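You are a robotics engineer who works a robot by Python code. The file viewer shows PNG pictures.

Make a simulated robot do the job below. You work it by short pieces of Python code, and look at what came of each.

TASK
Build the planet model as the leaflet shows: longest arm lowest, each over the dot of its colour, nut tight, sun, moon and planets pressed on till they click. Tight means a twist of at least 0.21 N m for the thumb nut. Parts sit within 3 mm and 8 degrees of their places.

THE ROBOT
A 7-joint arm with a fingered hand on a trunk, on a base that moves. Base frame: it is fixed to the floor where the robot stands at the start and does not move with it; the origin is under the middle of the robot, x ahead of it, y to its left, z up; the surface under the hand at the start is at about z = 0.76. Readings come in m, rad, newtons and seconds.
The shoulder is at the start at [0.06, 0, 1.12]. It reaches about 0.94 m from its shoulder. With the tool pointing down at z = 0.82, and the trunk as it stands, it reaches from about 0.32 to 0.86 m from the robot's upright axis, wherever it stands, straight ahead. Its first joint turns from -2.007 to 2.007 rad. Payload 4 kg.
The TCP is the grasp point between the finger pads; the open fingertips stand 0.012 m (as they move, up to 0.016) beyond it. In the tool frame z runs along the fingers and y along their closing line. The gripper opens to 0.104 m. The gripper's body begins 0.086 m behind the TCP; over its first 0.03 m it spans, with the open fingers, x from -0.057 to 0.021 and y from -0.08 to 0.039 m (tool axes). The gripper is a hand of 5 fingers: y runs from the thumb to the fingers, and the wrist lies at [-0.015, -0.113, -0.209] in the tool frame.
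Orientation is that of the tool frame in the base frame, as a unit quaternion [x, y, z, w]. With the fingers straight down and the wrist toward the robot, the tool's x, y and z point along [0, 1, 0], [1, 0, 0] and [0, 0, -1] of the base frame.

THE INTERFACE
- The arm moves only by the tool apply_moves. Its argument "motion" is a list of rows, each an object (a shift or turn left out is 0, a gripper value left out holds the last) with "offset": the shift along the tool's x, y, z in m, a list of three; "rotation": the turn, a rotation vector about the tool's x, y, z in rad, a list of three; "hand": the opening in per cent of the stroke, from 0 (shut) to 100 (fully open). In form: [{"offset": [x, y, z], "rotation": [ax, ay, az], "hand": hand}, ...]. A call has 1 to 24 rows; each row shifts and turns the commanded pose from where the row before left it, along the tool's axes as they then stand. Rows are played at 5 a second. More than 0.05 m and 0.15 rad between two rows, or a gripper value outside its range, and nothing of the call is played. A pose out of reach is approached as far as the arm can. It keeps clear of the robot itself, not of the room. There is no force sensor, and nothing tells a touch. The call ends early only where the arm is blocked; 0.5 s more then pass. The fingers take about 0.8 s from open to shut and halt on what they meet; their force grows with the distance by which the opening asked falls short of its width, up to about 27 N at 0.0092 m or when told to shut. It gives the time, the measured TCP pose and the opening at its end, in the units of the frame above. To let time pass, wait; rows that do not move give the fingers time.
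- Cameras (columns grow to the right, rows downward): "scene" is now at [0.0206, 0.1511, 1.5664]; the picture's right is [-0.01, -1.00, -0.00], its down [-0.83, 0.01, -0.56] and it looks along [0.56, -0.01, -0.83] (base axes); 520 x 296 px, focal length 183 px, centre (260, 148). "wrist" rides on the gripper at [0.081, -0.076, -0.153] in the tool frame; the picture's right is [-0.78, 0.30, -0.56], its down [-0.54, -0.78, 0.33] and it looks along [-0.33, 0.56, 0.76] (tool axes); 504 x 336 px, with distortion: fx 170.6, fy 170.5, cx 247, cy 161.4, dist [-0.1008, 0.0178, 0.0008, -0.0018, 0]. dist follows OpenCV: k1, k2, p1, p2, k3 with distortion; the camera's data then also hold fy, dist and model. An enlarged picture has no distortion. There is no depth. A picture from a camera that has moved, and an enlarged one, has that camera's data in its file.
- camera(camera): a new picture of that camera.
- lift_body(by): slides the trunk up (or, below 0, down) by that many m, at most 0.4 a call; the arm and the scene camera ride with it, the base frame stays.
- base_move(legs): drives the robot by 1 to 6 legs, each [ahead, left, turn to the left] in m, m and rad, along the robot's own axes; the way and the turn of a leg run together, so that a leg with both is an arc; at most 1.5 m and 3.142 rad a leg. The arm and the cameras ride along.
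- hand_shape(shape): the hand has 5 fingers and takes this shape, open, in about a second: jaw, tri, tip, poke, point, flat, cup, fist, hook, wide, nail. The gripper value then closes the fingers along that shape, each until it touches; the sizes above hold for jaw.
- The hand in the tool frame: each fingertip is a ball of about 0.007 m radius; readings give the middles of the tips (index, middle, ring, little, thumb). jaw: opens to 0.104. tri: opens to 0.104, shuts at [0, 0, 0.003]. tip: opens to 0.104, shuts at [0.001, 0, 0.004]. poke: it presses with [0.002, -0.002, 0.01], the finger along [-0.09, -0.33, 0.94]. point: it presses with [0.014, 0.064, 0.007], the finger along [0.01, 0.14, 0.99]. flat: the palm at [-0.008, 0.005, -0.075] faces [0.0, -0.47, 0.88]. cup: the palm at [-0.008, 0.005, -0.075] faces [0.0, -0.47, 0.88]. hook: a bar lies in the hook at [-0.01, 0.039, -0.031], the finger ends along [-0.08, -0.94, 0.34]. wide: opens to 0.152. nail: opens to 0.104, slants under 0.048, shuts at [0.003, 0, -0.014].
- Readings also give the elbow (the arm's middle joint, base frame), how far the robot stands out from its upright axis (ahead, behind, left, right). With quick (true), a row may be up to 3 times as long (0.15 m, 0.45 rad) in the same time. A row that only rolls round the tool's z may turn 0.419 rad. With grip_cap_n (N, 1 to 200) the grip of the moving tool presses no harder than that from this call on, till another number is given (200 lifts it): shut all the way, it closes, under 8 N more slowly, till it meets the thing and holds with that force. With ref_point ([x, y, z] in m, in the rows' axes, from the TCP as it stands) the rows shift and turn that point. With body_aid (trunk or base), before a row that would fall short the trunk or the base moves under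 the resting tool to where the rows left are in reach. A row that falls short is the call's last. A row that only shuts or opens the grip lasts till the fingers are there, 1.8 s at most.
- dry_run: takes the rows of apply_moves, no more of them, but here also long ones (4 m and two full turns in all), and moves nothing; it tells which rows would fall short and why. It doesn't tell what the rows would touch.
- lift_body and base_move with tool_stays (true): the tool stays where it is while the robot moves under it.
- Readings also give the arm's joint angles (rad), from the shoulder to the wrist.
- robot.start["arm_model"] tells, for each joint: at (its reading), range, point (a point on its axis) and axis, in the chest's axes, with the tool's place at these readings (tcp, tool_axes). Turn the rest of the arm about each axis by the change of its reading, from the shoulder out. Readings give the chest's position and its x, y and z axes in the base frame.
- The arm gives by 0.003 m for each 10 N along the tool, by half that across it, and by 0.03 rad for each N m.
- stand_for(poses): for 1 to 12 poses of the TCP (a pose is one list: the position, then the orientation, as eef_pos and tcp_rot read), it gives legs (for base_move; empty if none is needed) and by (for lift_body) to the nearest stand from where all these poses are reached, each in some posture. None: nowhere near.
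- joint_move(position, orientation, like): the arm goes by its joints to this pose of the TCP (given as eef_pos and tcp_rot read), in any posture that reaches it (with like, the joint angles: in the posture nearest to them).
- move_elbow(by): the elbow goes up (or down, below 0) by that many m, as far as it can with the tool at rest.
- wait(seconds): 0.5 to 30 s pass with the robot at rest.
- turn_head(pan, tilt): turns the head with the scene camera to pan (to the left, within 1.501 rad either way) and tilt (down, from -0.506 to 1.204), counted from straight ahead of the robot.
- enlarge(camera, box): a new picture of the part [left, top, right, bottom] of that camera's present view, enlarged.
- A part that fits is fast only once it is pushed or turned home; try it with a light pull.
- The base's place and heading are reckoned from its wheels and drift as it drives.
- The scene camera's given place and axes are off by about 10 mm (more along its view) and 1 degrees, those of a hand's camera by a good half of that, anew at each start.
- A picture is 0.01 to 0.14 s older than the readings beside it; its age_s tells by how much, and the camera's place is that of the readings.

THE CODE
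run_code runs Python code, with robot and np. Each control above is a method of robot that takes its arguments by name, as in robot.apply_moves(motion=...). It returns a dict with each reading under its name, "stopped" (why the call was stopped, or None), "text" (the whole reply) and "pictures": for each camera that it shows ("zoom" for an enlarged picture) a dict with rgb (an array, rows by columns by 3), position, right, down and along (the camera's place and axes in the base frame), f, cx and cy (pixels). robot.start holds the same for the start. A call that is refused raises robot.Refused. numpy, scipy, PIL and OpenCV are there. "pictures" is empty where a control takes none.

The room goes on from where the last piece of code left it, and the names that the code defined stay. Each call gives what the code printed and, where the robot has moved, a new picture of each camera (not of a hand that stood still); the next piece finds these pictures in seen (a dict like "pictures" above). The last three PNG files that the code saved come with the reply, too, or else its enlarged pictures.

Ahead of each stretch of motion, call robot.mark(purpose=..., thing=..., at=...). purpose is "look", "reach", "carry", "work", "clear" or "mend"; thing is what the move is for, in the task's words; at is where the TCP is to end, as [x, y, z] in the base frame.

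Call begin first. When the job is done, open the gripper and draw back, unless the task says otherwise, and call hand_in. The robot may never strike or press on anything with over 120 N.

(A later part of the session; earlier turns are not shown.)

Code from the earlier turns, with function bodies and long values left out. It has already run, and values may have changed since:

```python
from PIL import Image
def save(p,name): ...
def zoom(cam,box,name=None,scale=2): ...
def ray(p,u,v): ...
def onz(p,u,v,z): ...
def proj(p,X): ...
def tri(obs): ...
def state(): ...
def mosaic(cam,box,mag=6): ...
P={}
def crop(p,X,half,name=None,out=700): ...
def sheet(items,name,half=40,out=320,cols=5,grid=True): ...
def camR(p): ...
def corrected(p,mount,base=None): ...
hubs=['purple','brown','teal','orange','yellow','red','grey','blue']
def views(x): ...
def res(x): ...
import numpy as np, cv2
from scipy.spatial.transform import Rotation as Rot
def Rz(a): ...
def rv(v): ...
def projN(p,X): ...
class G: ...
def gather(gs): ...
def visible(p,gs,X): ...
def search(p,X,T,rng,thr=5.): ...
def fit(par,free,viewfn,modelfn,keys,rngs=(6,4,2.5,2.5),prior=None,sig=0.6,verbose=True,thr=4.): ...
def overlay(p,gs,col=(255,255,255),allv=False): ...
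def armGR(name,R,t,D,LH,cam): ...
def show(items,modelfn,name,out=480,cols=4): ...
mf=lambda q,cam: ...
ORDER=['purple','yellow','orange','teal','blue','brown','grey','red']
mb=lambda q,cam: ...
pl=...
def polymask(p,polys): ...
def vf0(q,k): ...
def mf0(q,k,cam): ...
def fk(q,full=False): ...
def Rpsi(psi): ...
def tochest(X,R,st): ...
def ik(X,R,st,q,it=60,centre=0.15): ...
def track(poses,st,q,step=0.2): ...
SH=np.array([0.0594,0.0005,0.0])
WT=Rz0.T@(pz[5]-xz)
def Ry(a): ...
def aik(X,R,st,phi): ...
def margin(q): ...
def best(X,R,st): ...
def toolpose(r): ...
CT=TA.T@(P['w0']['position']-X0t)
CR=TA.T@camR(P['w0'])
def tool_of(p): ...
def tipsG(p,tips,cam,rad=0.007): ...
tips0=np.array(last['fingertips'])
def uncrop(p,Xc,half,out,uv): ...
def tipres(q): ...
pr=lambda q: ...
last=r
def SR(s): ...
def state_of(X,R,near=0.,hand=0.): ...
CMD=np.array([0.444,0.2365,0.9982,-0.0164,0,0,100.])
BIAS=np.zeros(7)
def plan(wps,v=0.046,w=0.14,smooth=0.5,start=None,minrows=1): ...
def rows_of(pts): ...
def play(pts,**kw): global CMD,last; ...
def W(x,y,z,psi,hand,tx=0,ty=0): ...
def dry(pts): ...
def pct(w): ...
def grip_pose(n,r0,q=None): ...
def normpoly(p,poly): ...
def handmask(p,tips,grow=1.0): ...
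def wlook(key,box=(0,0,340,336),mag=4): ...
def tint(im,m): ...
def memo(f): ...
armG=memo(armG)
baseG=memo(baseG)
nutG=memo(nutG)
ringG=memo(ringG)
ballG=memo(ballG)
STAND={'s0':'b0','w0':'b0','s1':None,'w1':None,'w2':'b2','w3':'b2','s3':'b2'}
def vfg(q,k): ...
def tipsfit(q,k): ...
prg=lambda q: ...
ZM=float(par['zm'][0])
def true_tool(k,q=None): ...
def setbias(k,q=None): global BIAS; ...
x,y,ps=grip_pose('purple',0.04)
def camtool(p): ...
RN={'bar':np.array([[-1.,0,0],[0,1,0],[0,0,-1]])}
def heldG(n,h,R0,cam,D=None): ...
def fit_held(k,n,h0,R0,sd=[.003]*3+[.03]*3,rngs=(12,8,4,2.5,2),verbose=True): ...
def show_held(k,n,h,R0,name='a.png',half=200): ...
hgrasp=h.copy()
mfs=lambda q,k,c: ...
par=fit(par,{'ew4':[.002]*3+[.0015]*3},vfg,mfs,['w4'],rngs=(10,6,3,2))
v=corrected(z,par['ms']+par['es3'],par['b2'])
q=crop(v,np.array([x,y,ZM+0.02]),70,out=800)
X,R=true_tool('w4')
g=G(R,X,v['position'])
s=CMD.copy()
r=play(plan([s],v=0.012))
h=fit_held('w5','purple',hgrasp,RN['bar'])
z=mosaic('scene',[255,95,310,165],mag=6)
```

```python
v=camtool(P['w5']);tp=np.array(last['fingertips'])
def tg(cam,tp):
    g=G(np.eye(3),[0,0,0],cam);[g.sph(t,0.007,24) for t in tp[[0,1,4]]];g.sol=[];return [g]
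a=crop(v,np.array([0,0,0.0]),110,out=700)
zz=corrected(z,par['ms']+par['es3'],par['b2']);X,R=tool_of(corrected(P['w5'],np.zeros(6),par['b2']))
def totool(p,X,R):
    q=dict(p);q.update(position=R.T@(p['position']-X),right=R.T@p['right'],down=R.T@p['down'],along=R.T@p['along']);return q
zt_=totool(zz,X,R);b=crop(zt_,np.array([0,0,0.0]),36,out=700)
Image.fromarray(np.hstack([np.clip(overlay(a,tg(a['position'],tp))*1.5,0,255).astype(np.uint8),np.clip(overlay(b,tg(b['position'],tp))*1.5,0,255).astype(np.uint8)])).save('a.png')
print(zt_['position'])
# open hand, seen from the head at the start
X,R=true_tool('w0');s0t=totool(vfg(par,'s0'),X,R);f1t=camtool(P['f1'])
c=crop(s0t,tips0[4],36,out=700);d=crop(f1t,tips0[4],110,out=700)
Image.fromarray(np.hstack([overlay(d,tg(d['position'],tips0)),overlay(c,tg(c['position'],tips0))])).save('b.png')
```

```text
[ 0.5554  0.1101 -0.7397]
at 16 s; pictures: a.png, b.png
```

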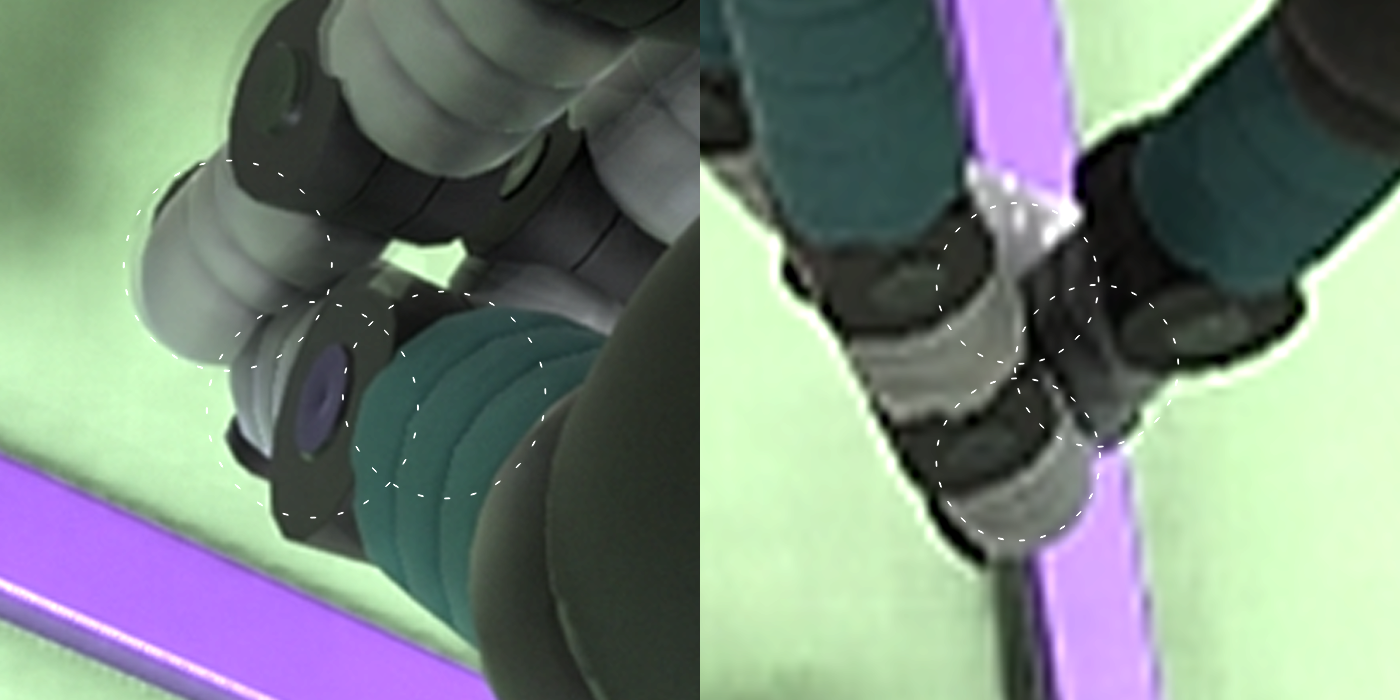

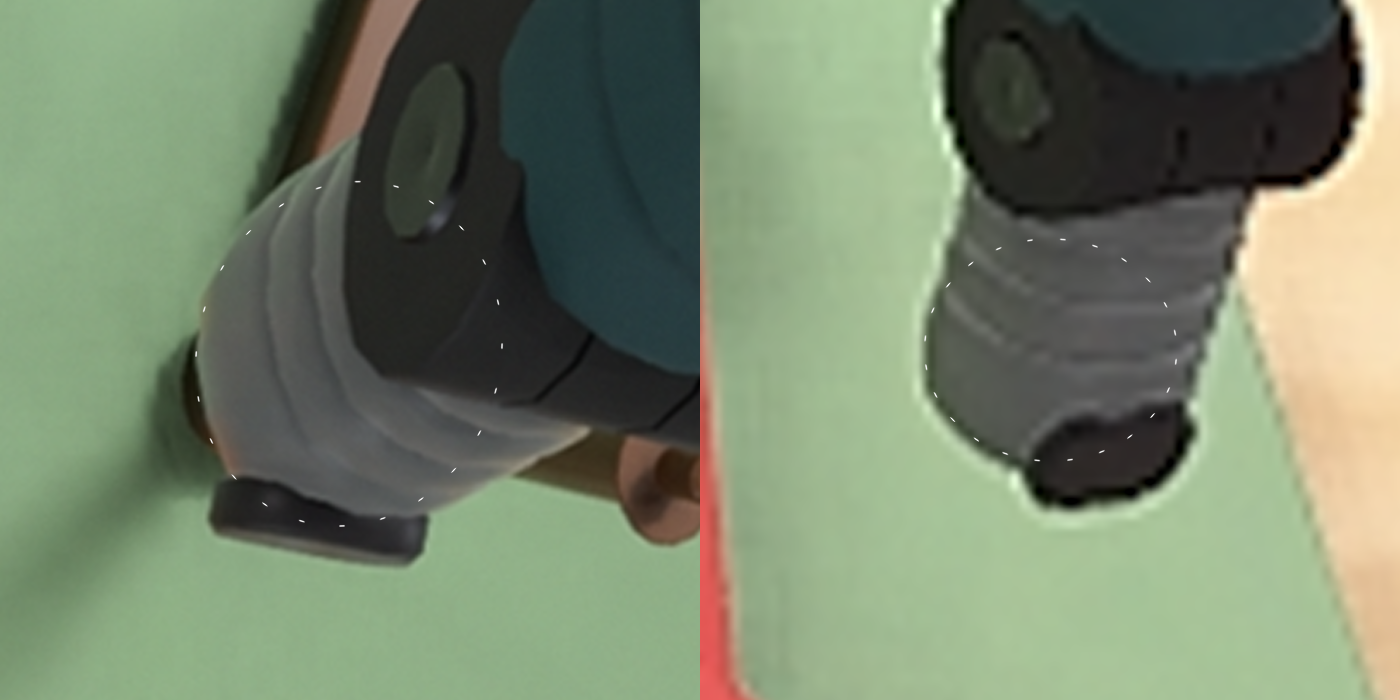

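```python
wlook('w5');STAND['w5']='b2';par['ew5']=np.zeros(6)
P['w5']['mask']|=polymask(P['w5'],[[(1250,200),(1608,200),(1608,640),(1400,640)]])
par=fit(par,{'ew5':[.002]*3+[.0015]*3},vfg,mfs,['w5'],rngs=(10,6,3,2))
def fit_lying(n,keys,rngs=(14,8,4,2)):
    global par
    par=fit(par,{n:[.01,.01,0,.1,0,0]},vfg,lambda q,k,c:[armG(n,[*q[n][:2],q['zm'][0],*q[n][3:]],q['D'],q['LH'+n],c)],keys,rngs=rngs,thr=2.5)
fit_lying('purple',['w5'],rngs=(20,14,8,4,2))
setbias('w5')
x,y,ps=grip_pose('purple',0.04)
robot.mark(purpose='mend',thing='purple (Neptune) arm',at=[x,y,ZM+0.01])
r=robot.hand_shape(shape='nail');last=r;CMD[6]=100;print(r['fingertips'],r['gripper_width'])
pts=plan([W(x,y,ZM+0.03,ps,pct(0.021))],v=0.015);pts[1:,6]=pts[-1,6]
r=play(np.vstack([pts,pts[-1]]));print(r['fingertips'])
wlook('w6');STAND['w6']='b2';par['ew6']=np.zeros(6)
v=camtool(P['w6']);tp=np.array(last['fingertips'])
a=crop(v,np.array([0,0,-0.005]),170,out=750)
z=mosaic('scene',[255,120,310,165],mag=6);zz=corrected(z,par['ms']+par['es3'],par['b2']);X,R=true_tool('w6');b=crop(totool(zz,X,R),np.array([0,0,-0.005]),55,out=750)
Image.fromarray(np.hstack([np.clip(overlay(a,tg(a['position'],tp))*1.4,0,255).astype(np.uint8),np.clip(overlay(b,tg(b['position'],tp))*1.4,0,255).astype(np.uint8)])).save('a.png')
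```

```text
n {'w5': 230} med|r| 0.33
  ew5 [-0.0013  0.0011 -0.0002 -0.0013  0.0013  0.0004] sd [0.0001 0.0001 0.0001 0.0004 0.0005 0.0002]
n {'w5': 60} med|r| 0.32
  purple [ 0.5447  0.2804  0.7666 -0.0214  0.      0.    ] sd [0.0001 0.0001 0.0012]
BIAS mm [-1.7 -1.7  0.7] mrad [-2.8  0.6 -1.5]
[[0.0007, 0.056, 0.003], [-0.0091, -0.0039, -0.0474], [-0.0247, -0.0074, -0.0585], [-0.0362, -0.0079, -0.0631], [-0.0006, -0.0546, 0.0029]] 0.0913
t 19.1 rows 5 meas-cmd mm [-1.6 -1.4 -0.8] mrad [-1.  1.  0.] w 0.0284 q [0.833, 1.566, 1.222, 1.368, -0.819, 0.988, -1.358] ["joints allow a turn about the tool's z of: [5.061, -2.094]"] 
[[0.003, 0.0174, -0.0144], [-0.0091, -0.0039, -0.0474], [-0.0249, -0.0075, -0.0552], [-0.0359, -0.0077, -0.0621], [0.001, -0.0243, -0.0157]]
at 19 s; pictures: scene, wrist, a.png
```

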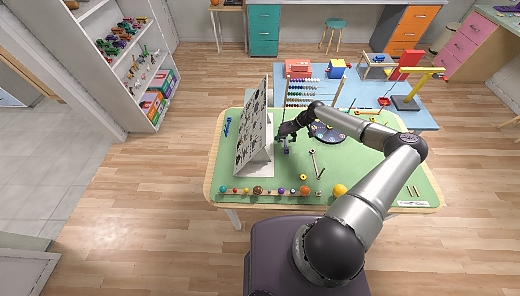

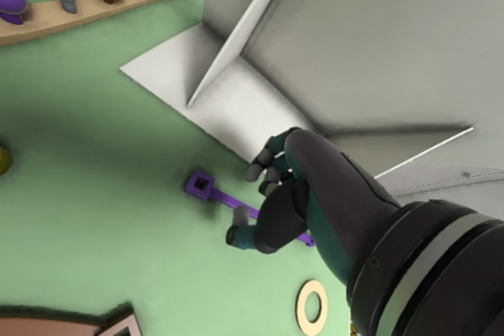

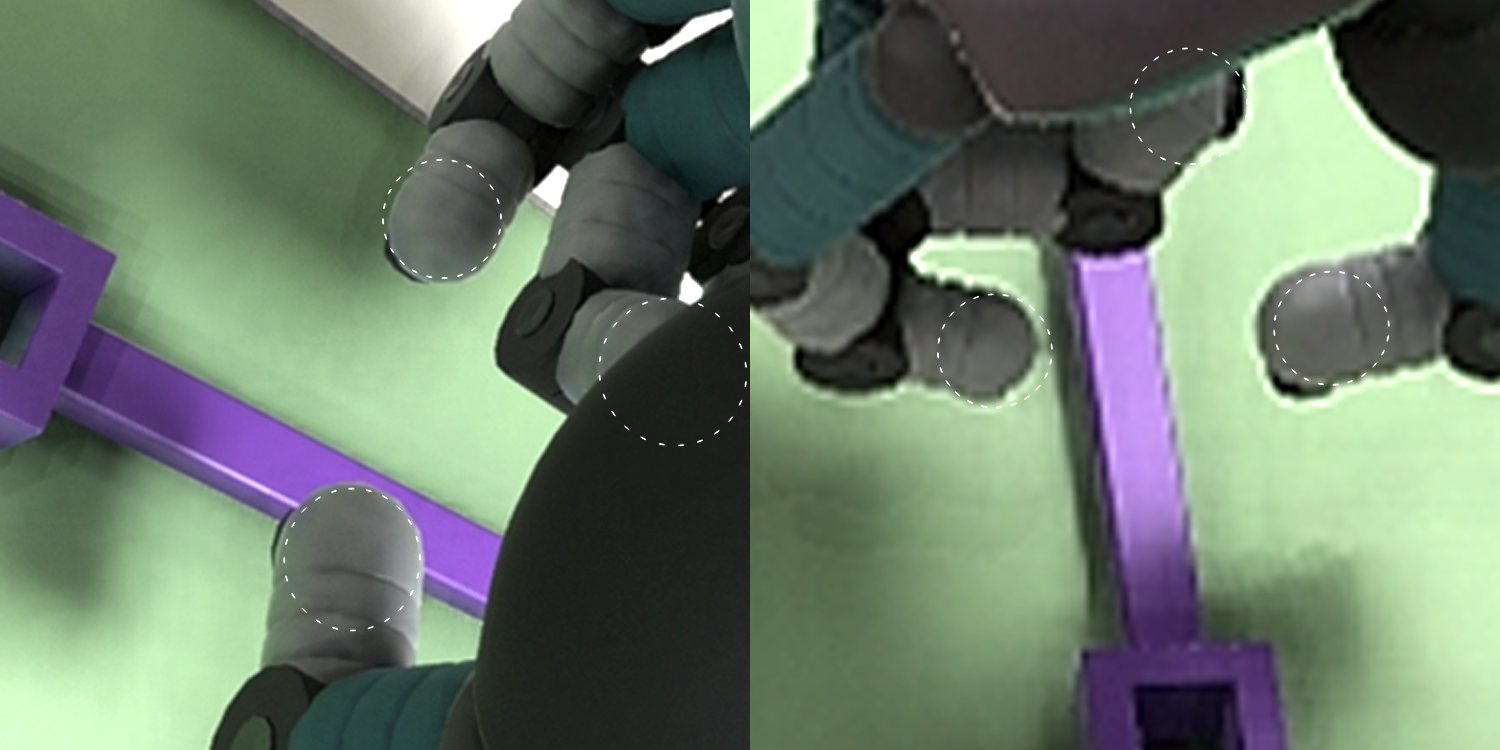

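```python
P['w6']['mask']|=polymask(P['w6'],[[(1250,200),(1608,200),(1608,640),(1400,640)]])
par=fit(par,{'ew6':[.002]*3+[.0015]*3},vfg,mf0,['w6'],rngs=(10,6,3,2))
setbias('w6')
x,y,ps=grip_pose('purple',0.043)
Rg=Rpsi(ps);p=np.array([x,y,0])-Rg@[0,-0.002,0]
r=play(plan([W(p[0],p[1],ZM+0.004,ps,CMD[6]),W(p[0],p[1],ZM-0.006,ps,CMD[6])],v=0.012));print(r['fingertips'])
wlook('w7');STAND['w7']='b2';par['ew7']=np.zeros(6)
P['w7']['mask']|=polymask(P['w7'],[[(1250,200),(1608,200),(1608,640),(1400,640)]])
par=fit(par,{'ew7':[.002]*3+[.0015]*3},vfg,mf0,['w7'],rngs=(10,6,3,2))
s=state_of(*true_tool('w7'),CMD[3]);print('true-wanted',np.round((s-CMD-BIAS)[:6]*1e3,1),'z over mat',s[2]-ZM)
def twoviews(k,X=(0,0,-0.005),box=(255,120,310,165),hw=170,hs=55):
    v=camtool(P[k]);tp=np.array(last['fingertips'])
    a=crop(v,np.array(X),hw,out=750)
    z=mosaic('scene',box,mag=6);zz=corrected(z,par['ms'],par[STAND[k]]);Xt,R=true_tool(k);b=crop(totool(zz,Xt,R),np.array(X),hs,out=750)
    Image.fromarray(np.clip(np.hstack([a['rgb'],b['rgb']])*1.4,0,255).astype(np.uint8)).save('a.png')
twoviews('w7')
```

```text
n {'w6': 199} med|r| 0.36
  ew6 [ 0.0017  0.0017  0.0004  0.0021 -0.0019  0.0029] sd [0.0002 0.0002 0.0001 0.0008 0.0008 0.0003]
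BIAS mm [-1.4 -0.6 -0.3] mrad [-4.3  4.4  1.8]
t 20.6 rows 4 meas-cmd mm [ 1.1 -0.4  2. ] mrad [-3.  6.  4.] w 0.0208 q [0.806, 1.623, 1.199, 1.314, -0.836, 0.969, -1.395] ["joints allow a turn about the tool's z of: [4.887, -1.92]"] 
[[0.003, 0.0174, -0.0144], [-0.0091, -0.0039, -0.0474], [-0.0247, -0.0071, -0.0543], [-0.0359, -0.0077, -0.0621], [0.0016, -0.0189, -0.0154]]
n {'w7': 106} med|r| 0.26
  ew7 [ 0.001   0.0002  0.0007  0.      0.0001 -0.0006] sd [0.0003 0.0003 0.0002 0.0013 0.0012 0.0012]
true-wanted [ 2.2  0.1  1.2 -0.5  3.2 -0.4] z over mat -0.004826542029997438
at 21 s; pictures: scene, wrist, a.png
```

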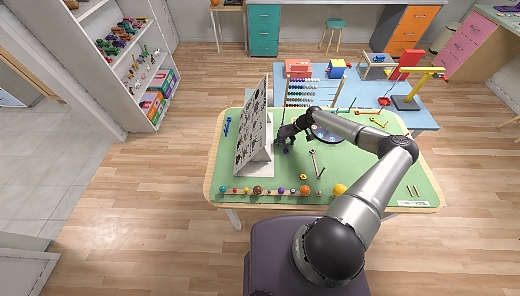

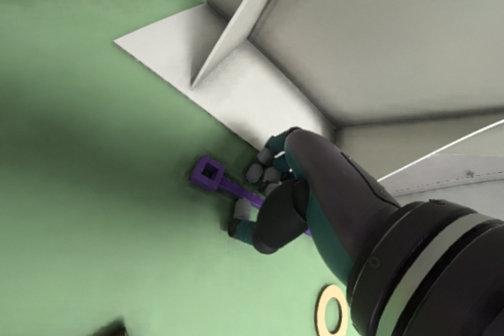

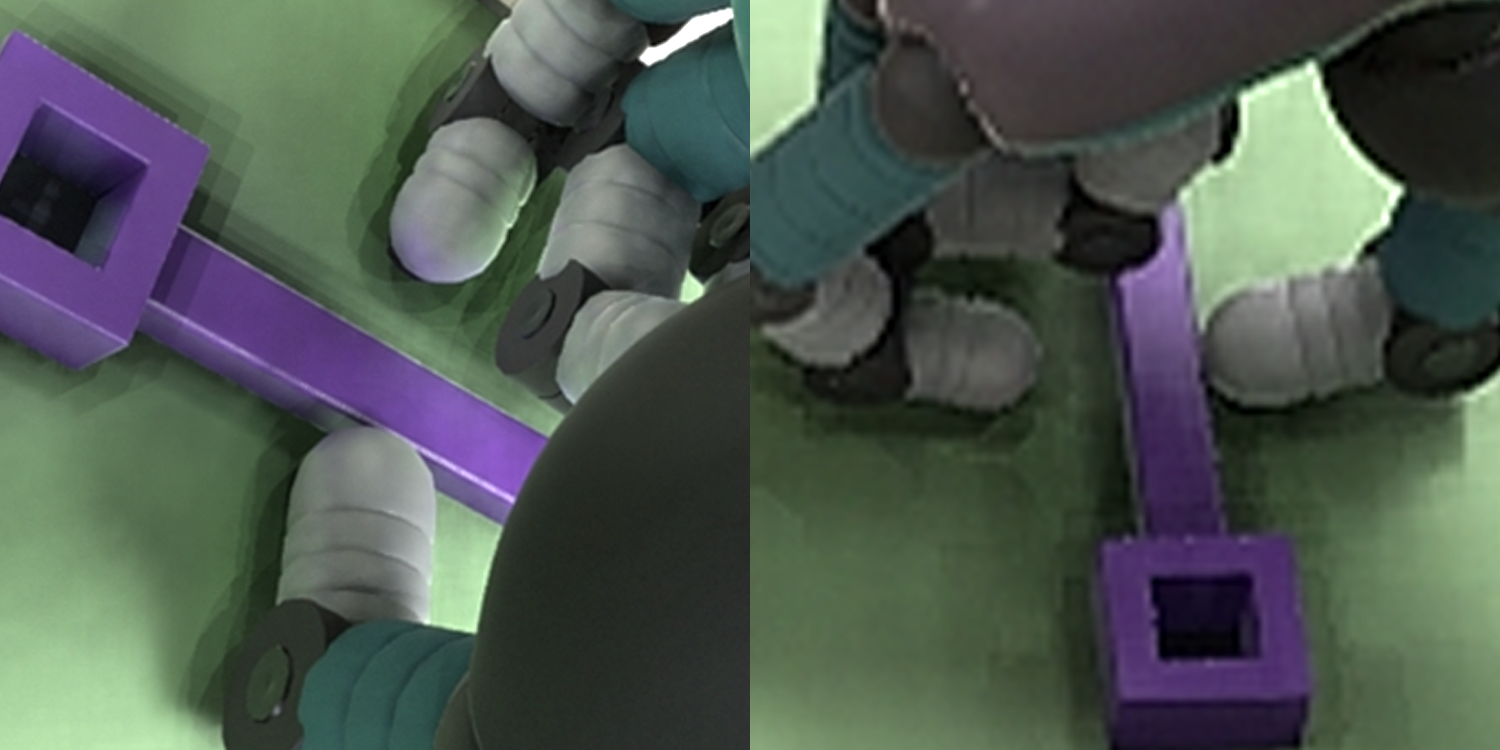

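```python
g=CMD.copy();g[6]=0
r=play(np.vstack([CMD,g,g]),grip_cap_n=8);print(r['fingertips'])
wlook('w8',box=(150,130,330,300),mag=5);STAND['w8']='b2';par['ew8']=np.zeros(6)
h=fit_held('w8','purple',[0.044,-0.001,-0.005,0,0,0],RN['bar'],rngs=(20,12,8,4,2.5,2))
twoviews('w8',X=(0.005,0,-0.01))
```

```text
t 22.0 rows 2 meas-cmd mm [1.4 0.6 1.6] mrad [-5.  0.  4.] w 0.0096 q [0.803, 1.62, 1.197, 1.314, -0.836, 0.967, -1.391] ["joints allow a turn about the tool's z of: [4.887, -1.92]"] 
[[0.0037, 0.0081, -0.014], [-0.0088, -0.0047, -0.0479], [-0.0247, -0.0071, -0.0543], [-0.0359, -0.0077, -0.0621], [0.0017, -0.0167, -0.0154]]
n {'w8': 69} med|r| 0.24
  h [ 0.0461 -0.0047 -0.0053 -0.0058 -0.0048 -0.0114] sd [0.0002 0.0003 0.0005 0.0098 0.0102 0.0052]
at 22 s; pictures: scene, wrist, a.png
```

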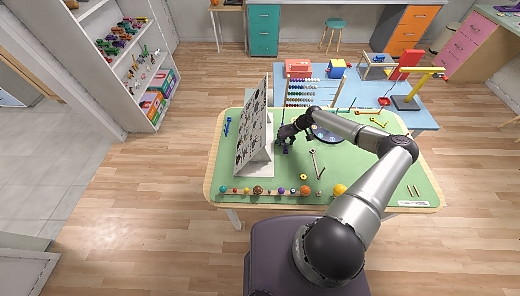

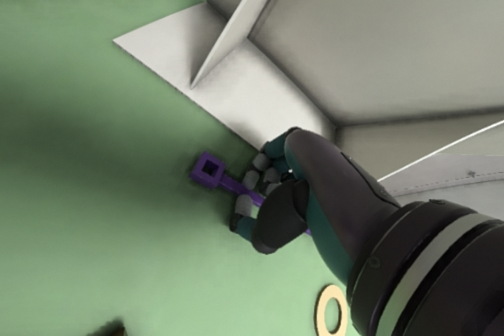

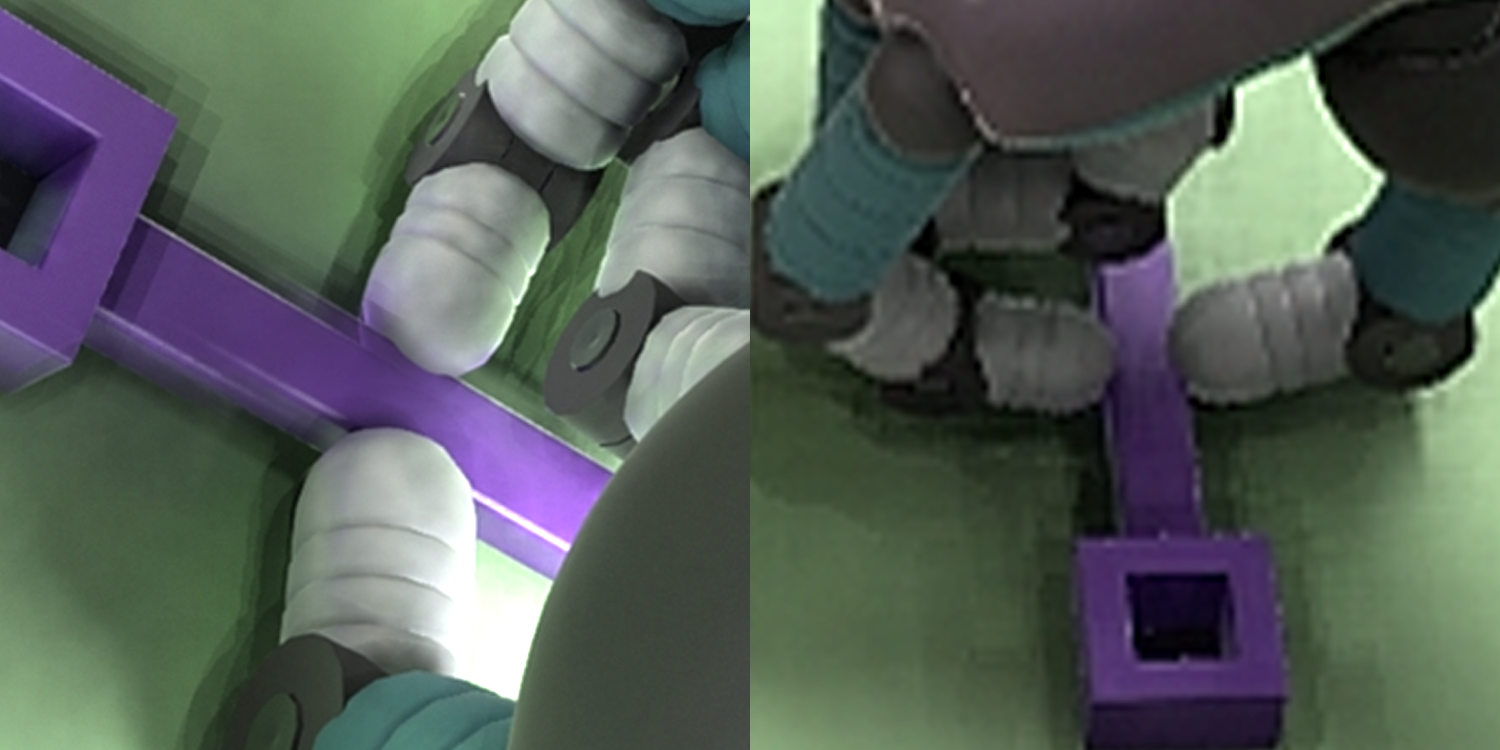

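```python
hgrasp=h.copy()
robot.mark(purpose='carry',thing='purple (Neptune) arm',at=[0.728,0.021,0.79])
s=CMD.copy();s[2]+=0.028
r=play(np.vstack([CMD,plan([s],v=0.008)]),grip_cap_n=14);print(r['fingertips'])
wlook('w9',box=(150,130,330,300),mag=5);STAND['w9']='b2';par['ew9']=np.zeros(6)
h=fit_held('w9','purple',hgrasp,RN['bar'],rngs=(20,12,8,4,2.5,2))
show_held('w9','purple',h,RN['bar'],half=430)
z=mosaic('scene',[255,95,310,165],mag=6);zz=totool(corrected(z,par['ms'],par['b2']),*true_tool('w9'))
Image.fromarray(overlay(zz,[heldG('purple',h,RN['bar'],zz['position'])])).save('b.png')
```

```text
t 24.1 rows 6 meas-cmd mm [-0.1 -0.6 -0.1] mrad [-5. -2.  4.] w 0.0052 q [0.82, 1.567, 1.211, 1.351, -0.815, 0.984, -1.365] ["joints allow a turn about the tool's z of: [4.887, -2.094]"] 
[[0.0037, 0.0081, -0.014], [-0.009, -0.0033, -0.0585], [-0.0253, -0.0049, -0.0651], [-0.0365, -0.0059, -0.0699], [0.003, -0.0126, -0.0142]]
n {'w9': 45} med|r| 0.47
  h [ 0.046  -0.0035 -0.0056 -0.0059 -0.0123  0.0312] sd [0.0003 0.0005 0.0007 0.0163 0.0169 0.0078]
at 24 s; pictures: scene, wrist, a.png, b.png
```

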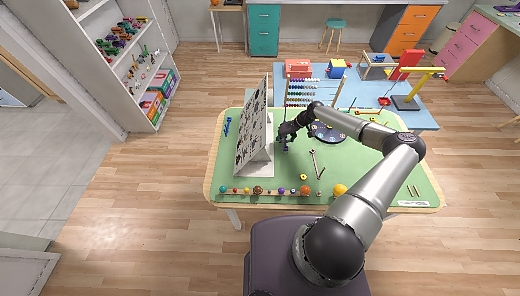

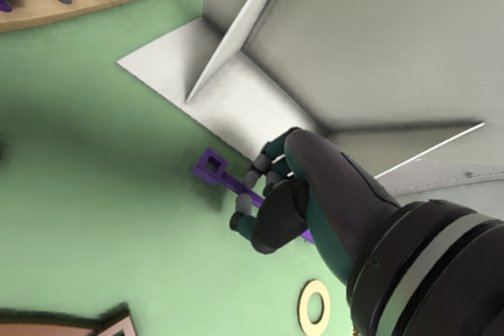

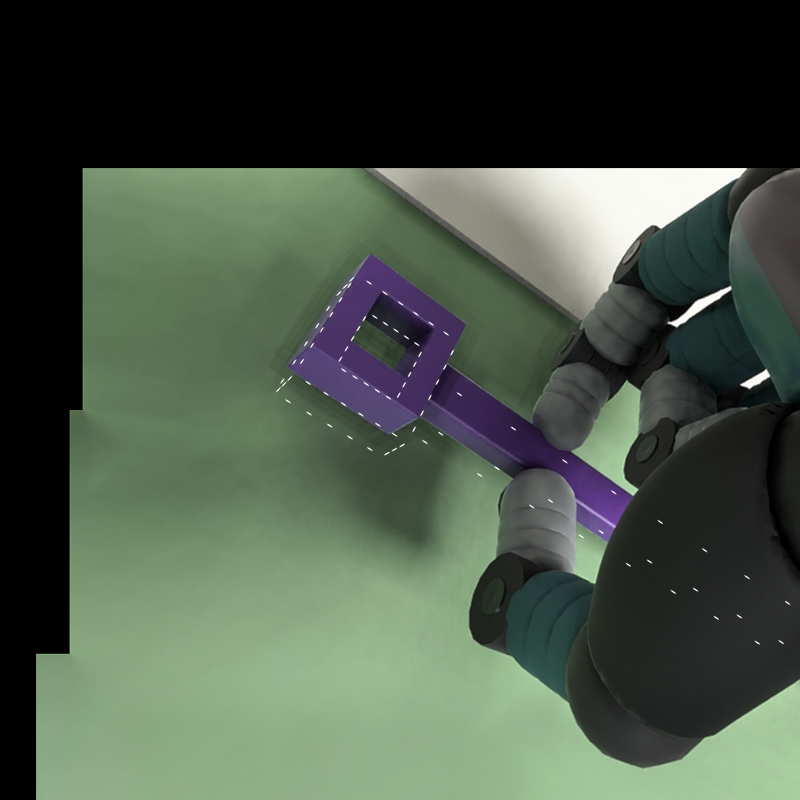

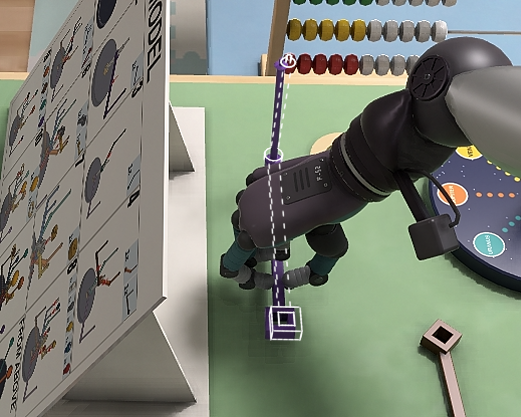

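```python
from scipy.optimize import minimize
def gradimg(p,sig):
    im=cv2.GaussianBlur(p['rgb'].astype(np.float32),(0,0),sig)
    im=np.sqrt(np.maximum(im,0))*16
    return cv2.Sobel(im,cv2.CV_32F,1,0,ksize=3)/8,cv2.Sobel(im,cv2.CV_32F,0,1,ksize=3)/8
def coarse(views_,gfun,h0,sd,n=4000,seed=0,sigs=(5,3,1.5)):
    "cross-entropy search of a rigid pose h=[t,rotvec] on edge strength. gfun(h,cam)->G"
    rs=np.random.RandomState(seed);mu=np.array(h0,float);sd=np.array(sd,float);cov=np.diag(sd**2)
    for sg in sigs:
        GI=[gradimg(p,sg*p.get('cs',1)) for p in views_]
        for it in range(3):
            Hs=rs.multivariate_normal(mu,cov,n);Rs=Rot.from_rotvec(Hs[:,3:]).as_matrix()@rv(mu[3:]).T;score=np.zeros(n)
            for p,(gx,gy) in zip(views_,GI):
                g=gfun(mu,p['position']);X,T,Wt=gather([g]);ok=visible(p,[g],X)&(Wt>0.25)
                if ok.sum()==0: continue
                X,T,Wt=X[ok]-mu[:3],T[ok],Wt[ok]
                Y=np.einsum('nij,mj->nmi',Rs,X)+Hs[:,None,:3];TT=np.einsum('nij,mj->nmi',Rs,T)
                uv=projN(p,Y);t=projN(p,Y+TT*1e-4)-uv;t/=np.linalg.norm(t,axis=2,keepdims=True)+1e-12
                i=np.clip(uv.astype(int),0,[gx.shape[1]-1,gx.shape[0]-1])
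                a=np.linalg.norm(gx[i[...,1],i[...,0]]*-t[...,1:2]+gy[i[...,1],i[...,0]]*t[...,0:1],axis=2)*sg*p.get('cs',1)
                score+=(np.sqrt(np.minimum(a,30))*Wt).sum(1)
            score-=0.5*(((Hs-h0)/np.maximum(sd,1e-9))**2).sum(1)
            top=Hs[np.argsort(-score)[:n//50]];mu=top.mean(0);cov=0.75*np.cov(top.T)+0.15*cov
    return mu
def slook(key,X,half=(30,30),stand=None):
    raw=robot.camera(camera='scene')['pictures']['scene'];u,v=proj(corrected(raw,par['ms'],par[stand] if stand else None),X)
    p=mosaic('scene',[u-half[0],v-half[1],u+half[0],v+half[1]],mag=6);P[key]=p;STAND[key]=stand;par['e'+key]=np.zeros(6);p['cs']=0.5;return p
P['s9']=z;STAND['s9']='b2';par['es9']=np.zeros(6);z['cs']=0.5
v=camtool(P['w9'])
h=coarse([v],lambda h,c:heldG('purple',h,RN['bar'],c),hgrasp,[.002,.003,.002,.12,.06,.06]);print(h)
h=fit_held('w9','purple',h,RN['bar'],rngs=(4,2.5,2),sd=[.003]*3+[.1]*3)
show_held('w9','purple',h,RN['bar'],half=430)
Image.fromarray(overlay(zz,[heldG('purple',h,RN['bar'],zz['position'])])).save('b.png')
```

```text
[ 0.046   0.001  -0.0055  0.0778 -0.0037  0.069 ]
n {'w9': 72} med|r| 0.45
  h [ 0.0465  0.0006 -0.0065  0.0788  0.0266  0.0587] sd [0.0002 0.0003 0.0005 0.0086 0.0098 0.0054]
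at 24 s; pictures: a.png, b.png
```

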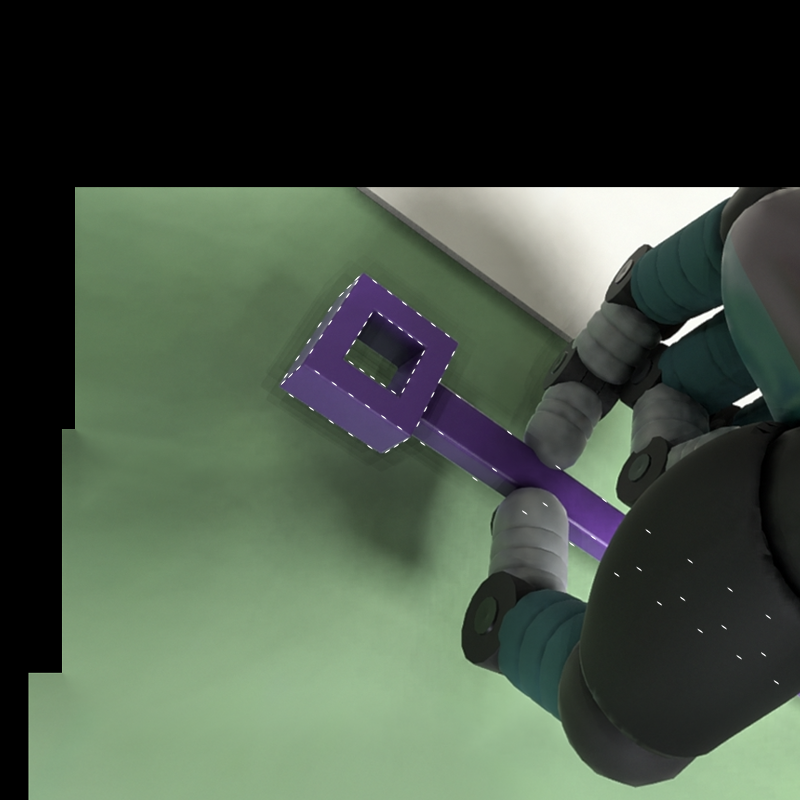

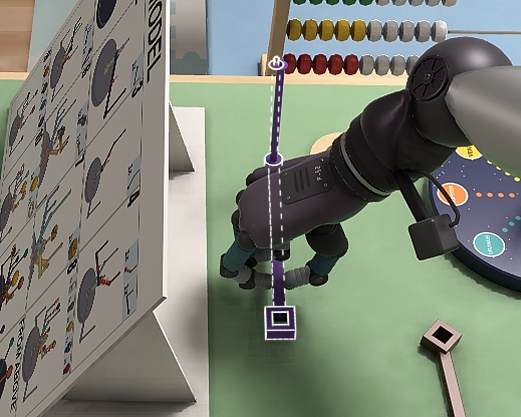

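```python
def statefor(Xp,Rp,h,R0,near,hand=0):
    "tool state that puts a held part (pose h in the tool) at Xp,Rp"
    R=Rp@(rv(h[3:6])@R0).T;return state_of(np.array(Xp)-R@h[:3],R,near,hand)
def armR(n,q=None): q=q or par; return Rz(q['base'][3]+ORDER.index(n)*np.pi/4)
def basemove(legs,**kw):
    global CMD,last
    b0=np.array(last['robot x, y, heading']);r=robot.base_move(legs=legs,**kw);b1=np.array(r['robot x, y, heading'])
    B=Rz(b1[2]-b0[2]);c=CMD.copy();c[:2]=(B@np.r_[CMD[:2]-b0[:2],0])[:2]+b1[:2];c[3]+=b1[2]-b0[2];c[4:6]=(B@np.r_[CMD[4:6],0])[:2];CMD=c;last=r
    m=state_of(*toolpose(r),CMD[3]);print('base',b1,'meas-cmd',np.round((m-CMD)[:6]*1e3,1),r['text'].split('\n')[-1],r['stopped']);return r
h[3]=0.065
post=par['base'][:3].copy()
BIAS=np.array([-0.001,-0.001,0,-0.004,0,0.002,0])
s=statefor(post+[-0.008,0.22,0.170],armR('purple'),h,RN['bar'],CMD[3])-BIAS;print(s)
m=CMD.copy();m[2]+=0.06;m[0]+=0.02;m[1]-=0.012
pts=plan([m,s],v=0.03)
r=play(pts);print(r['fingertips'],r['elbow'])
r=basemove([[0.012,-0.22,0]]);print(r['fingertips'],r['elbow'],r['gripper_width'])
```

```text
[ 0.7247  0.2441  0.9487  1.5741  0.0642 -0.0306  0.    ]
t 26.5 rows 9 meas-cmd mm [-0.4 -2.7 -0.9] mrad [-1.  4.  3.] w 0.0047 q [0.49, 1.477, 1.398, 0.553, -0.661, 1.518, -1.571] ["joints allow a turn about the tool's z of: [3.665, -0.175]"] 
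[[0.0037, 0.0081, -0.014], [-0.0094, -0.0016, -0.0576], [-0.0244, -0.005, -0.0661], [-0.0365, -0.0059, -0.0699], [0.0021, -0.0132, -0.0148]] [0.3831, 0.1024, 1.1557]
base [ 0.0297  0.0487 -0.011 ] meas-cmd [-1.9 -8.8 -1.2 -6.3  5.7  0.2] head pan, tilt: [-0.014, 0.976] None
[[0.0046, 0.0071, -0.0136], [-0.0094, -0.0016, -0.0576], [-0.0244, -0.005, -0.0661], [-0.0365, -0.0059, -0.0699], [0.0021, -0.0132, -0.0148]] [0.3918, -0.1226, 1.1538] 0.0047
at 28 s; pictures: scene, wrist
```

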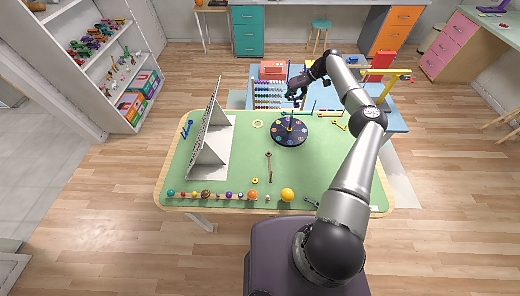

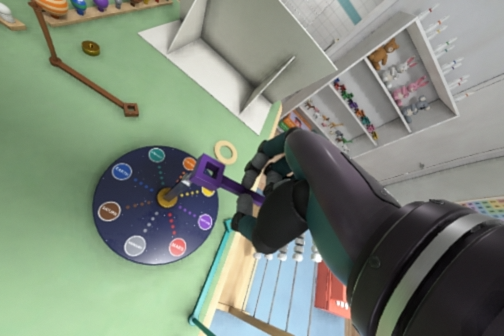

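```python
WS={n:'table' for n in hubs+list(pl)+['nut','ring']};WS['purple']='hand'
def seat(n,q=None):
    q=q or par;i=['purple','teal','brown','orange','red','blue','yellow','grey'].index(n)
    return np.array([q['base'][0],q['base'][1],q['base'][2]+q['B'][5]+i*q['pitch'][0],q['base'][3]+ORDER.index(n)*np.pi/4,0,0])
par['pitch']=np.array([0.0131])
def world(q,k,cam,ws=None):
    ws=ws or P[k].get('ws',WS) if k in P else WS;gs=[baseG(q['base'],q['B'],cam)];z0=q['zm'][0]
    for n in hubs:
        if ws[n]=='table': gs.append(armG(n,np.r_[q[n][:2],z0,q[n][3:]],q['D'],q['LH'+n],cam))
        elif ws[n]=='on': gs.append(armG(n,seat(n,q)+q.get('d'+n,np.zeros(6)),q['D'],q['LH'+n],cam))
    if ws['nut']=='table': gs.append(nutG(np.r_[q['nut'][:2],z0,0,0,0],q['N'],cam))
    if ws['ring']=='table': gs.append(ringG(np.r_[q['ring'][:2],z0,0,0,0],q['RG'],cam))
    for n in pl:
        if ws[n]!='hand': gs.append(ballG(q[n],cam))
    gs.append(leafG(cam))
    return gs
def leafG(cam):
    g=G(np.eye(3),[0,0,0],cam);c=LEAF
    # occluder only: the slanted board, as thin slices
    for u in np.linspace(0.03,0.97,16):
        p=c[0]*(1-u)+c[1]*u;g.box(p,[0.425,0.014,0.018],-0.058)
    return g
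LEAF=[np.array([0.626,0.527,0.768]),np.array([0.617,0.377,1.031])];leafG=memo(leafG)
def robotmask(p,r,Xt,Rt,tips):
    "p: corrected scene picture"
    m=np.zeros(p['rgb'].shape[:2],np.uint8);a=np.arange(20)*np.pi/10
    def cap(pts):
        o=[]
        for X,rad in pts:
            d=X-p['position'];dep=d@p['along'];o.append(projN(p,X)+rad*p['f']/dep*np.linalg.norm(d)/dep*np.c_[np.cos(a),np.sin(a)])
        cv2.fillConvexPoly(m,cv2.convexHull(np.int32(np.vstack(o))),1)
    T=lambda t:Xt+Rt@np.array(t);sh=np.array(r['chest position'])+np.array(r['chest axes']).T@SH;el=np.array(r['elbow']);wr=T(WT)
    cap([(sh,.062),(el,.06)]);cap([(el,.06),(wr,.045)]);cap([(wr,.045),(T([-.015,-.05,-.13]),.038)])
    cap([(T([-.015,-.05,-.13]),.035),(T([0.005,.02,-.085]),.02),(T([-.043,.02,-.085]),.018),(T([0,-.04,-.06]),.02)])
    cap([(T(CT+[0.008,0,-0.008]),.027),(T([.03,-.09,-.19]),.015)])
    for i in range(4): cap([(T(tips[i]),.009),(T([tips[i][0],.05,-.04]),.012),(T([tips[i][0],.028,-.085]),.012)])
    cap([(T(tips[4]),.009),(T(np.array(tips[4])+[-.003,-.02,-.008]),.012),(T([0,-.04,-.06]),.016)])
    return m>0
CUR='b3';par[CUR]=par['b2'].copy();NK=[10]
def look(wbox=(60,100,300,290),mag=5,sbox=None,sX=None,shalf=(45,38)):
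    NK[0]+=1;k='w%d'%NK[0];wlook(k,wbox,mag);STAND[k]=CUR;par['e'+k]=np.zeros(6);P[k]['ws']=dict(WS);P[k]['r']={a:b for a,b in last.items() if a!='pictures'};ks=None
    if sbox is not None or sX is not None:
        ks='s%d'%NK[0]
        if sbox is None: slook(ks,sX,shalf,CUR)
        else: P[ks]=mosaic('scene',sbox,6);STAND[ks]=CUR;par['e'+ks]=np.zeros(6);P[ks]['cs']=0.5
        P[ks]['ws']=dict(WS);P[ks]['mask']=robotmask(vfg(par,ks),last,*true_tool(k),P[k]['tips'])
    return k,ks
k,ks=look(wbox=(20,0,300,336),mag=4,sbox=[150,60,392,215])
par=fit(par,{CUR:[.01,.01,.01],'e'+ks:[.0007]*3+[.001]*3},vfg,world,[ks],rngs=(10,6,3,2))
par=fit(par,{'e'+k:[.002]*3+[.003]*3},vfg,world,[k],rngs=(10,6,3,2))
v=vfg(par,ks);Image.fromarray(tint(overlay(v,world(par,ks,v['position'])),P[ks]['mask'])).save('b.png')
v=vfg(par,k);Image.fromarray(tint(overlay(v,world(par,k,v['position'])),P[k]['mask'])).save('a.png')
```

```text
n {'s11': 1698} med|r| 0.17
  b3 [ 0.0003 -0.0002 -0.0016] sd [0.0008 0.0008 0.001 ]
  es11 [ 0.     -0.      0.     -0.0001  0.0001 -0.0001] sd [0.0007 0.0006 0.0004 0.0004 0.0006 0.0008]
n {'w11': 959} med|r| 0.33
  ew11 [ 0.0007  0.0008  0.0007  0.0008  0.0005 -0.0006] sd [0.0001 0.0001 0.0001 0.0003 0.0004 0.0002]
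at 28 s; pictures: b.png, a.png
```

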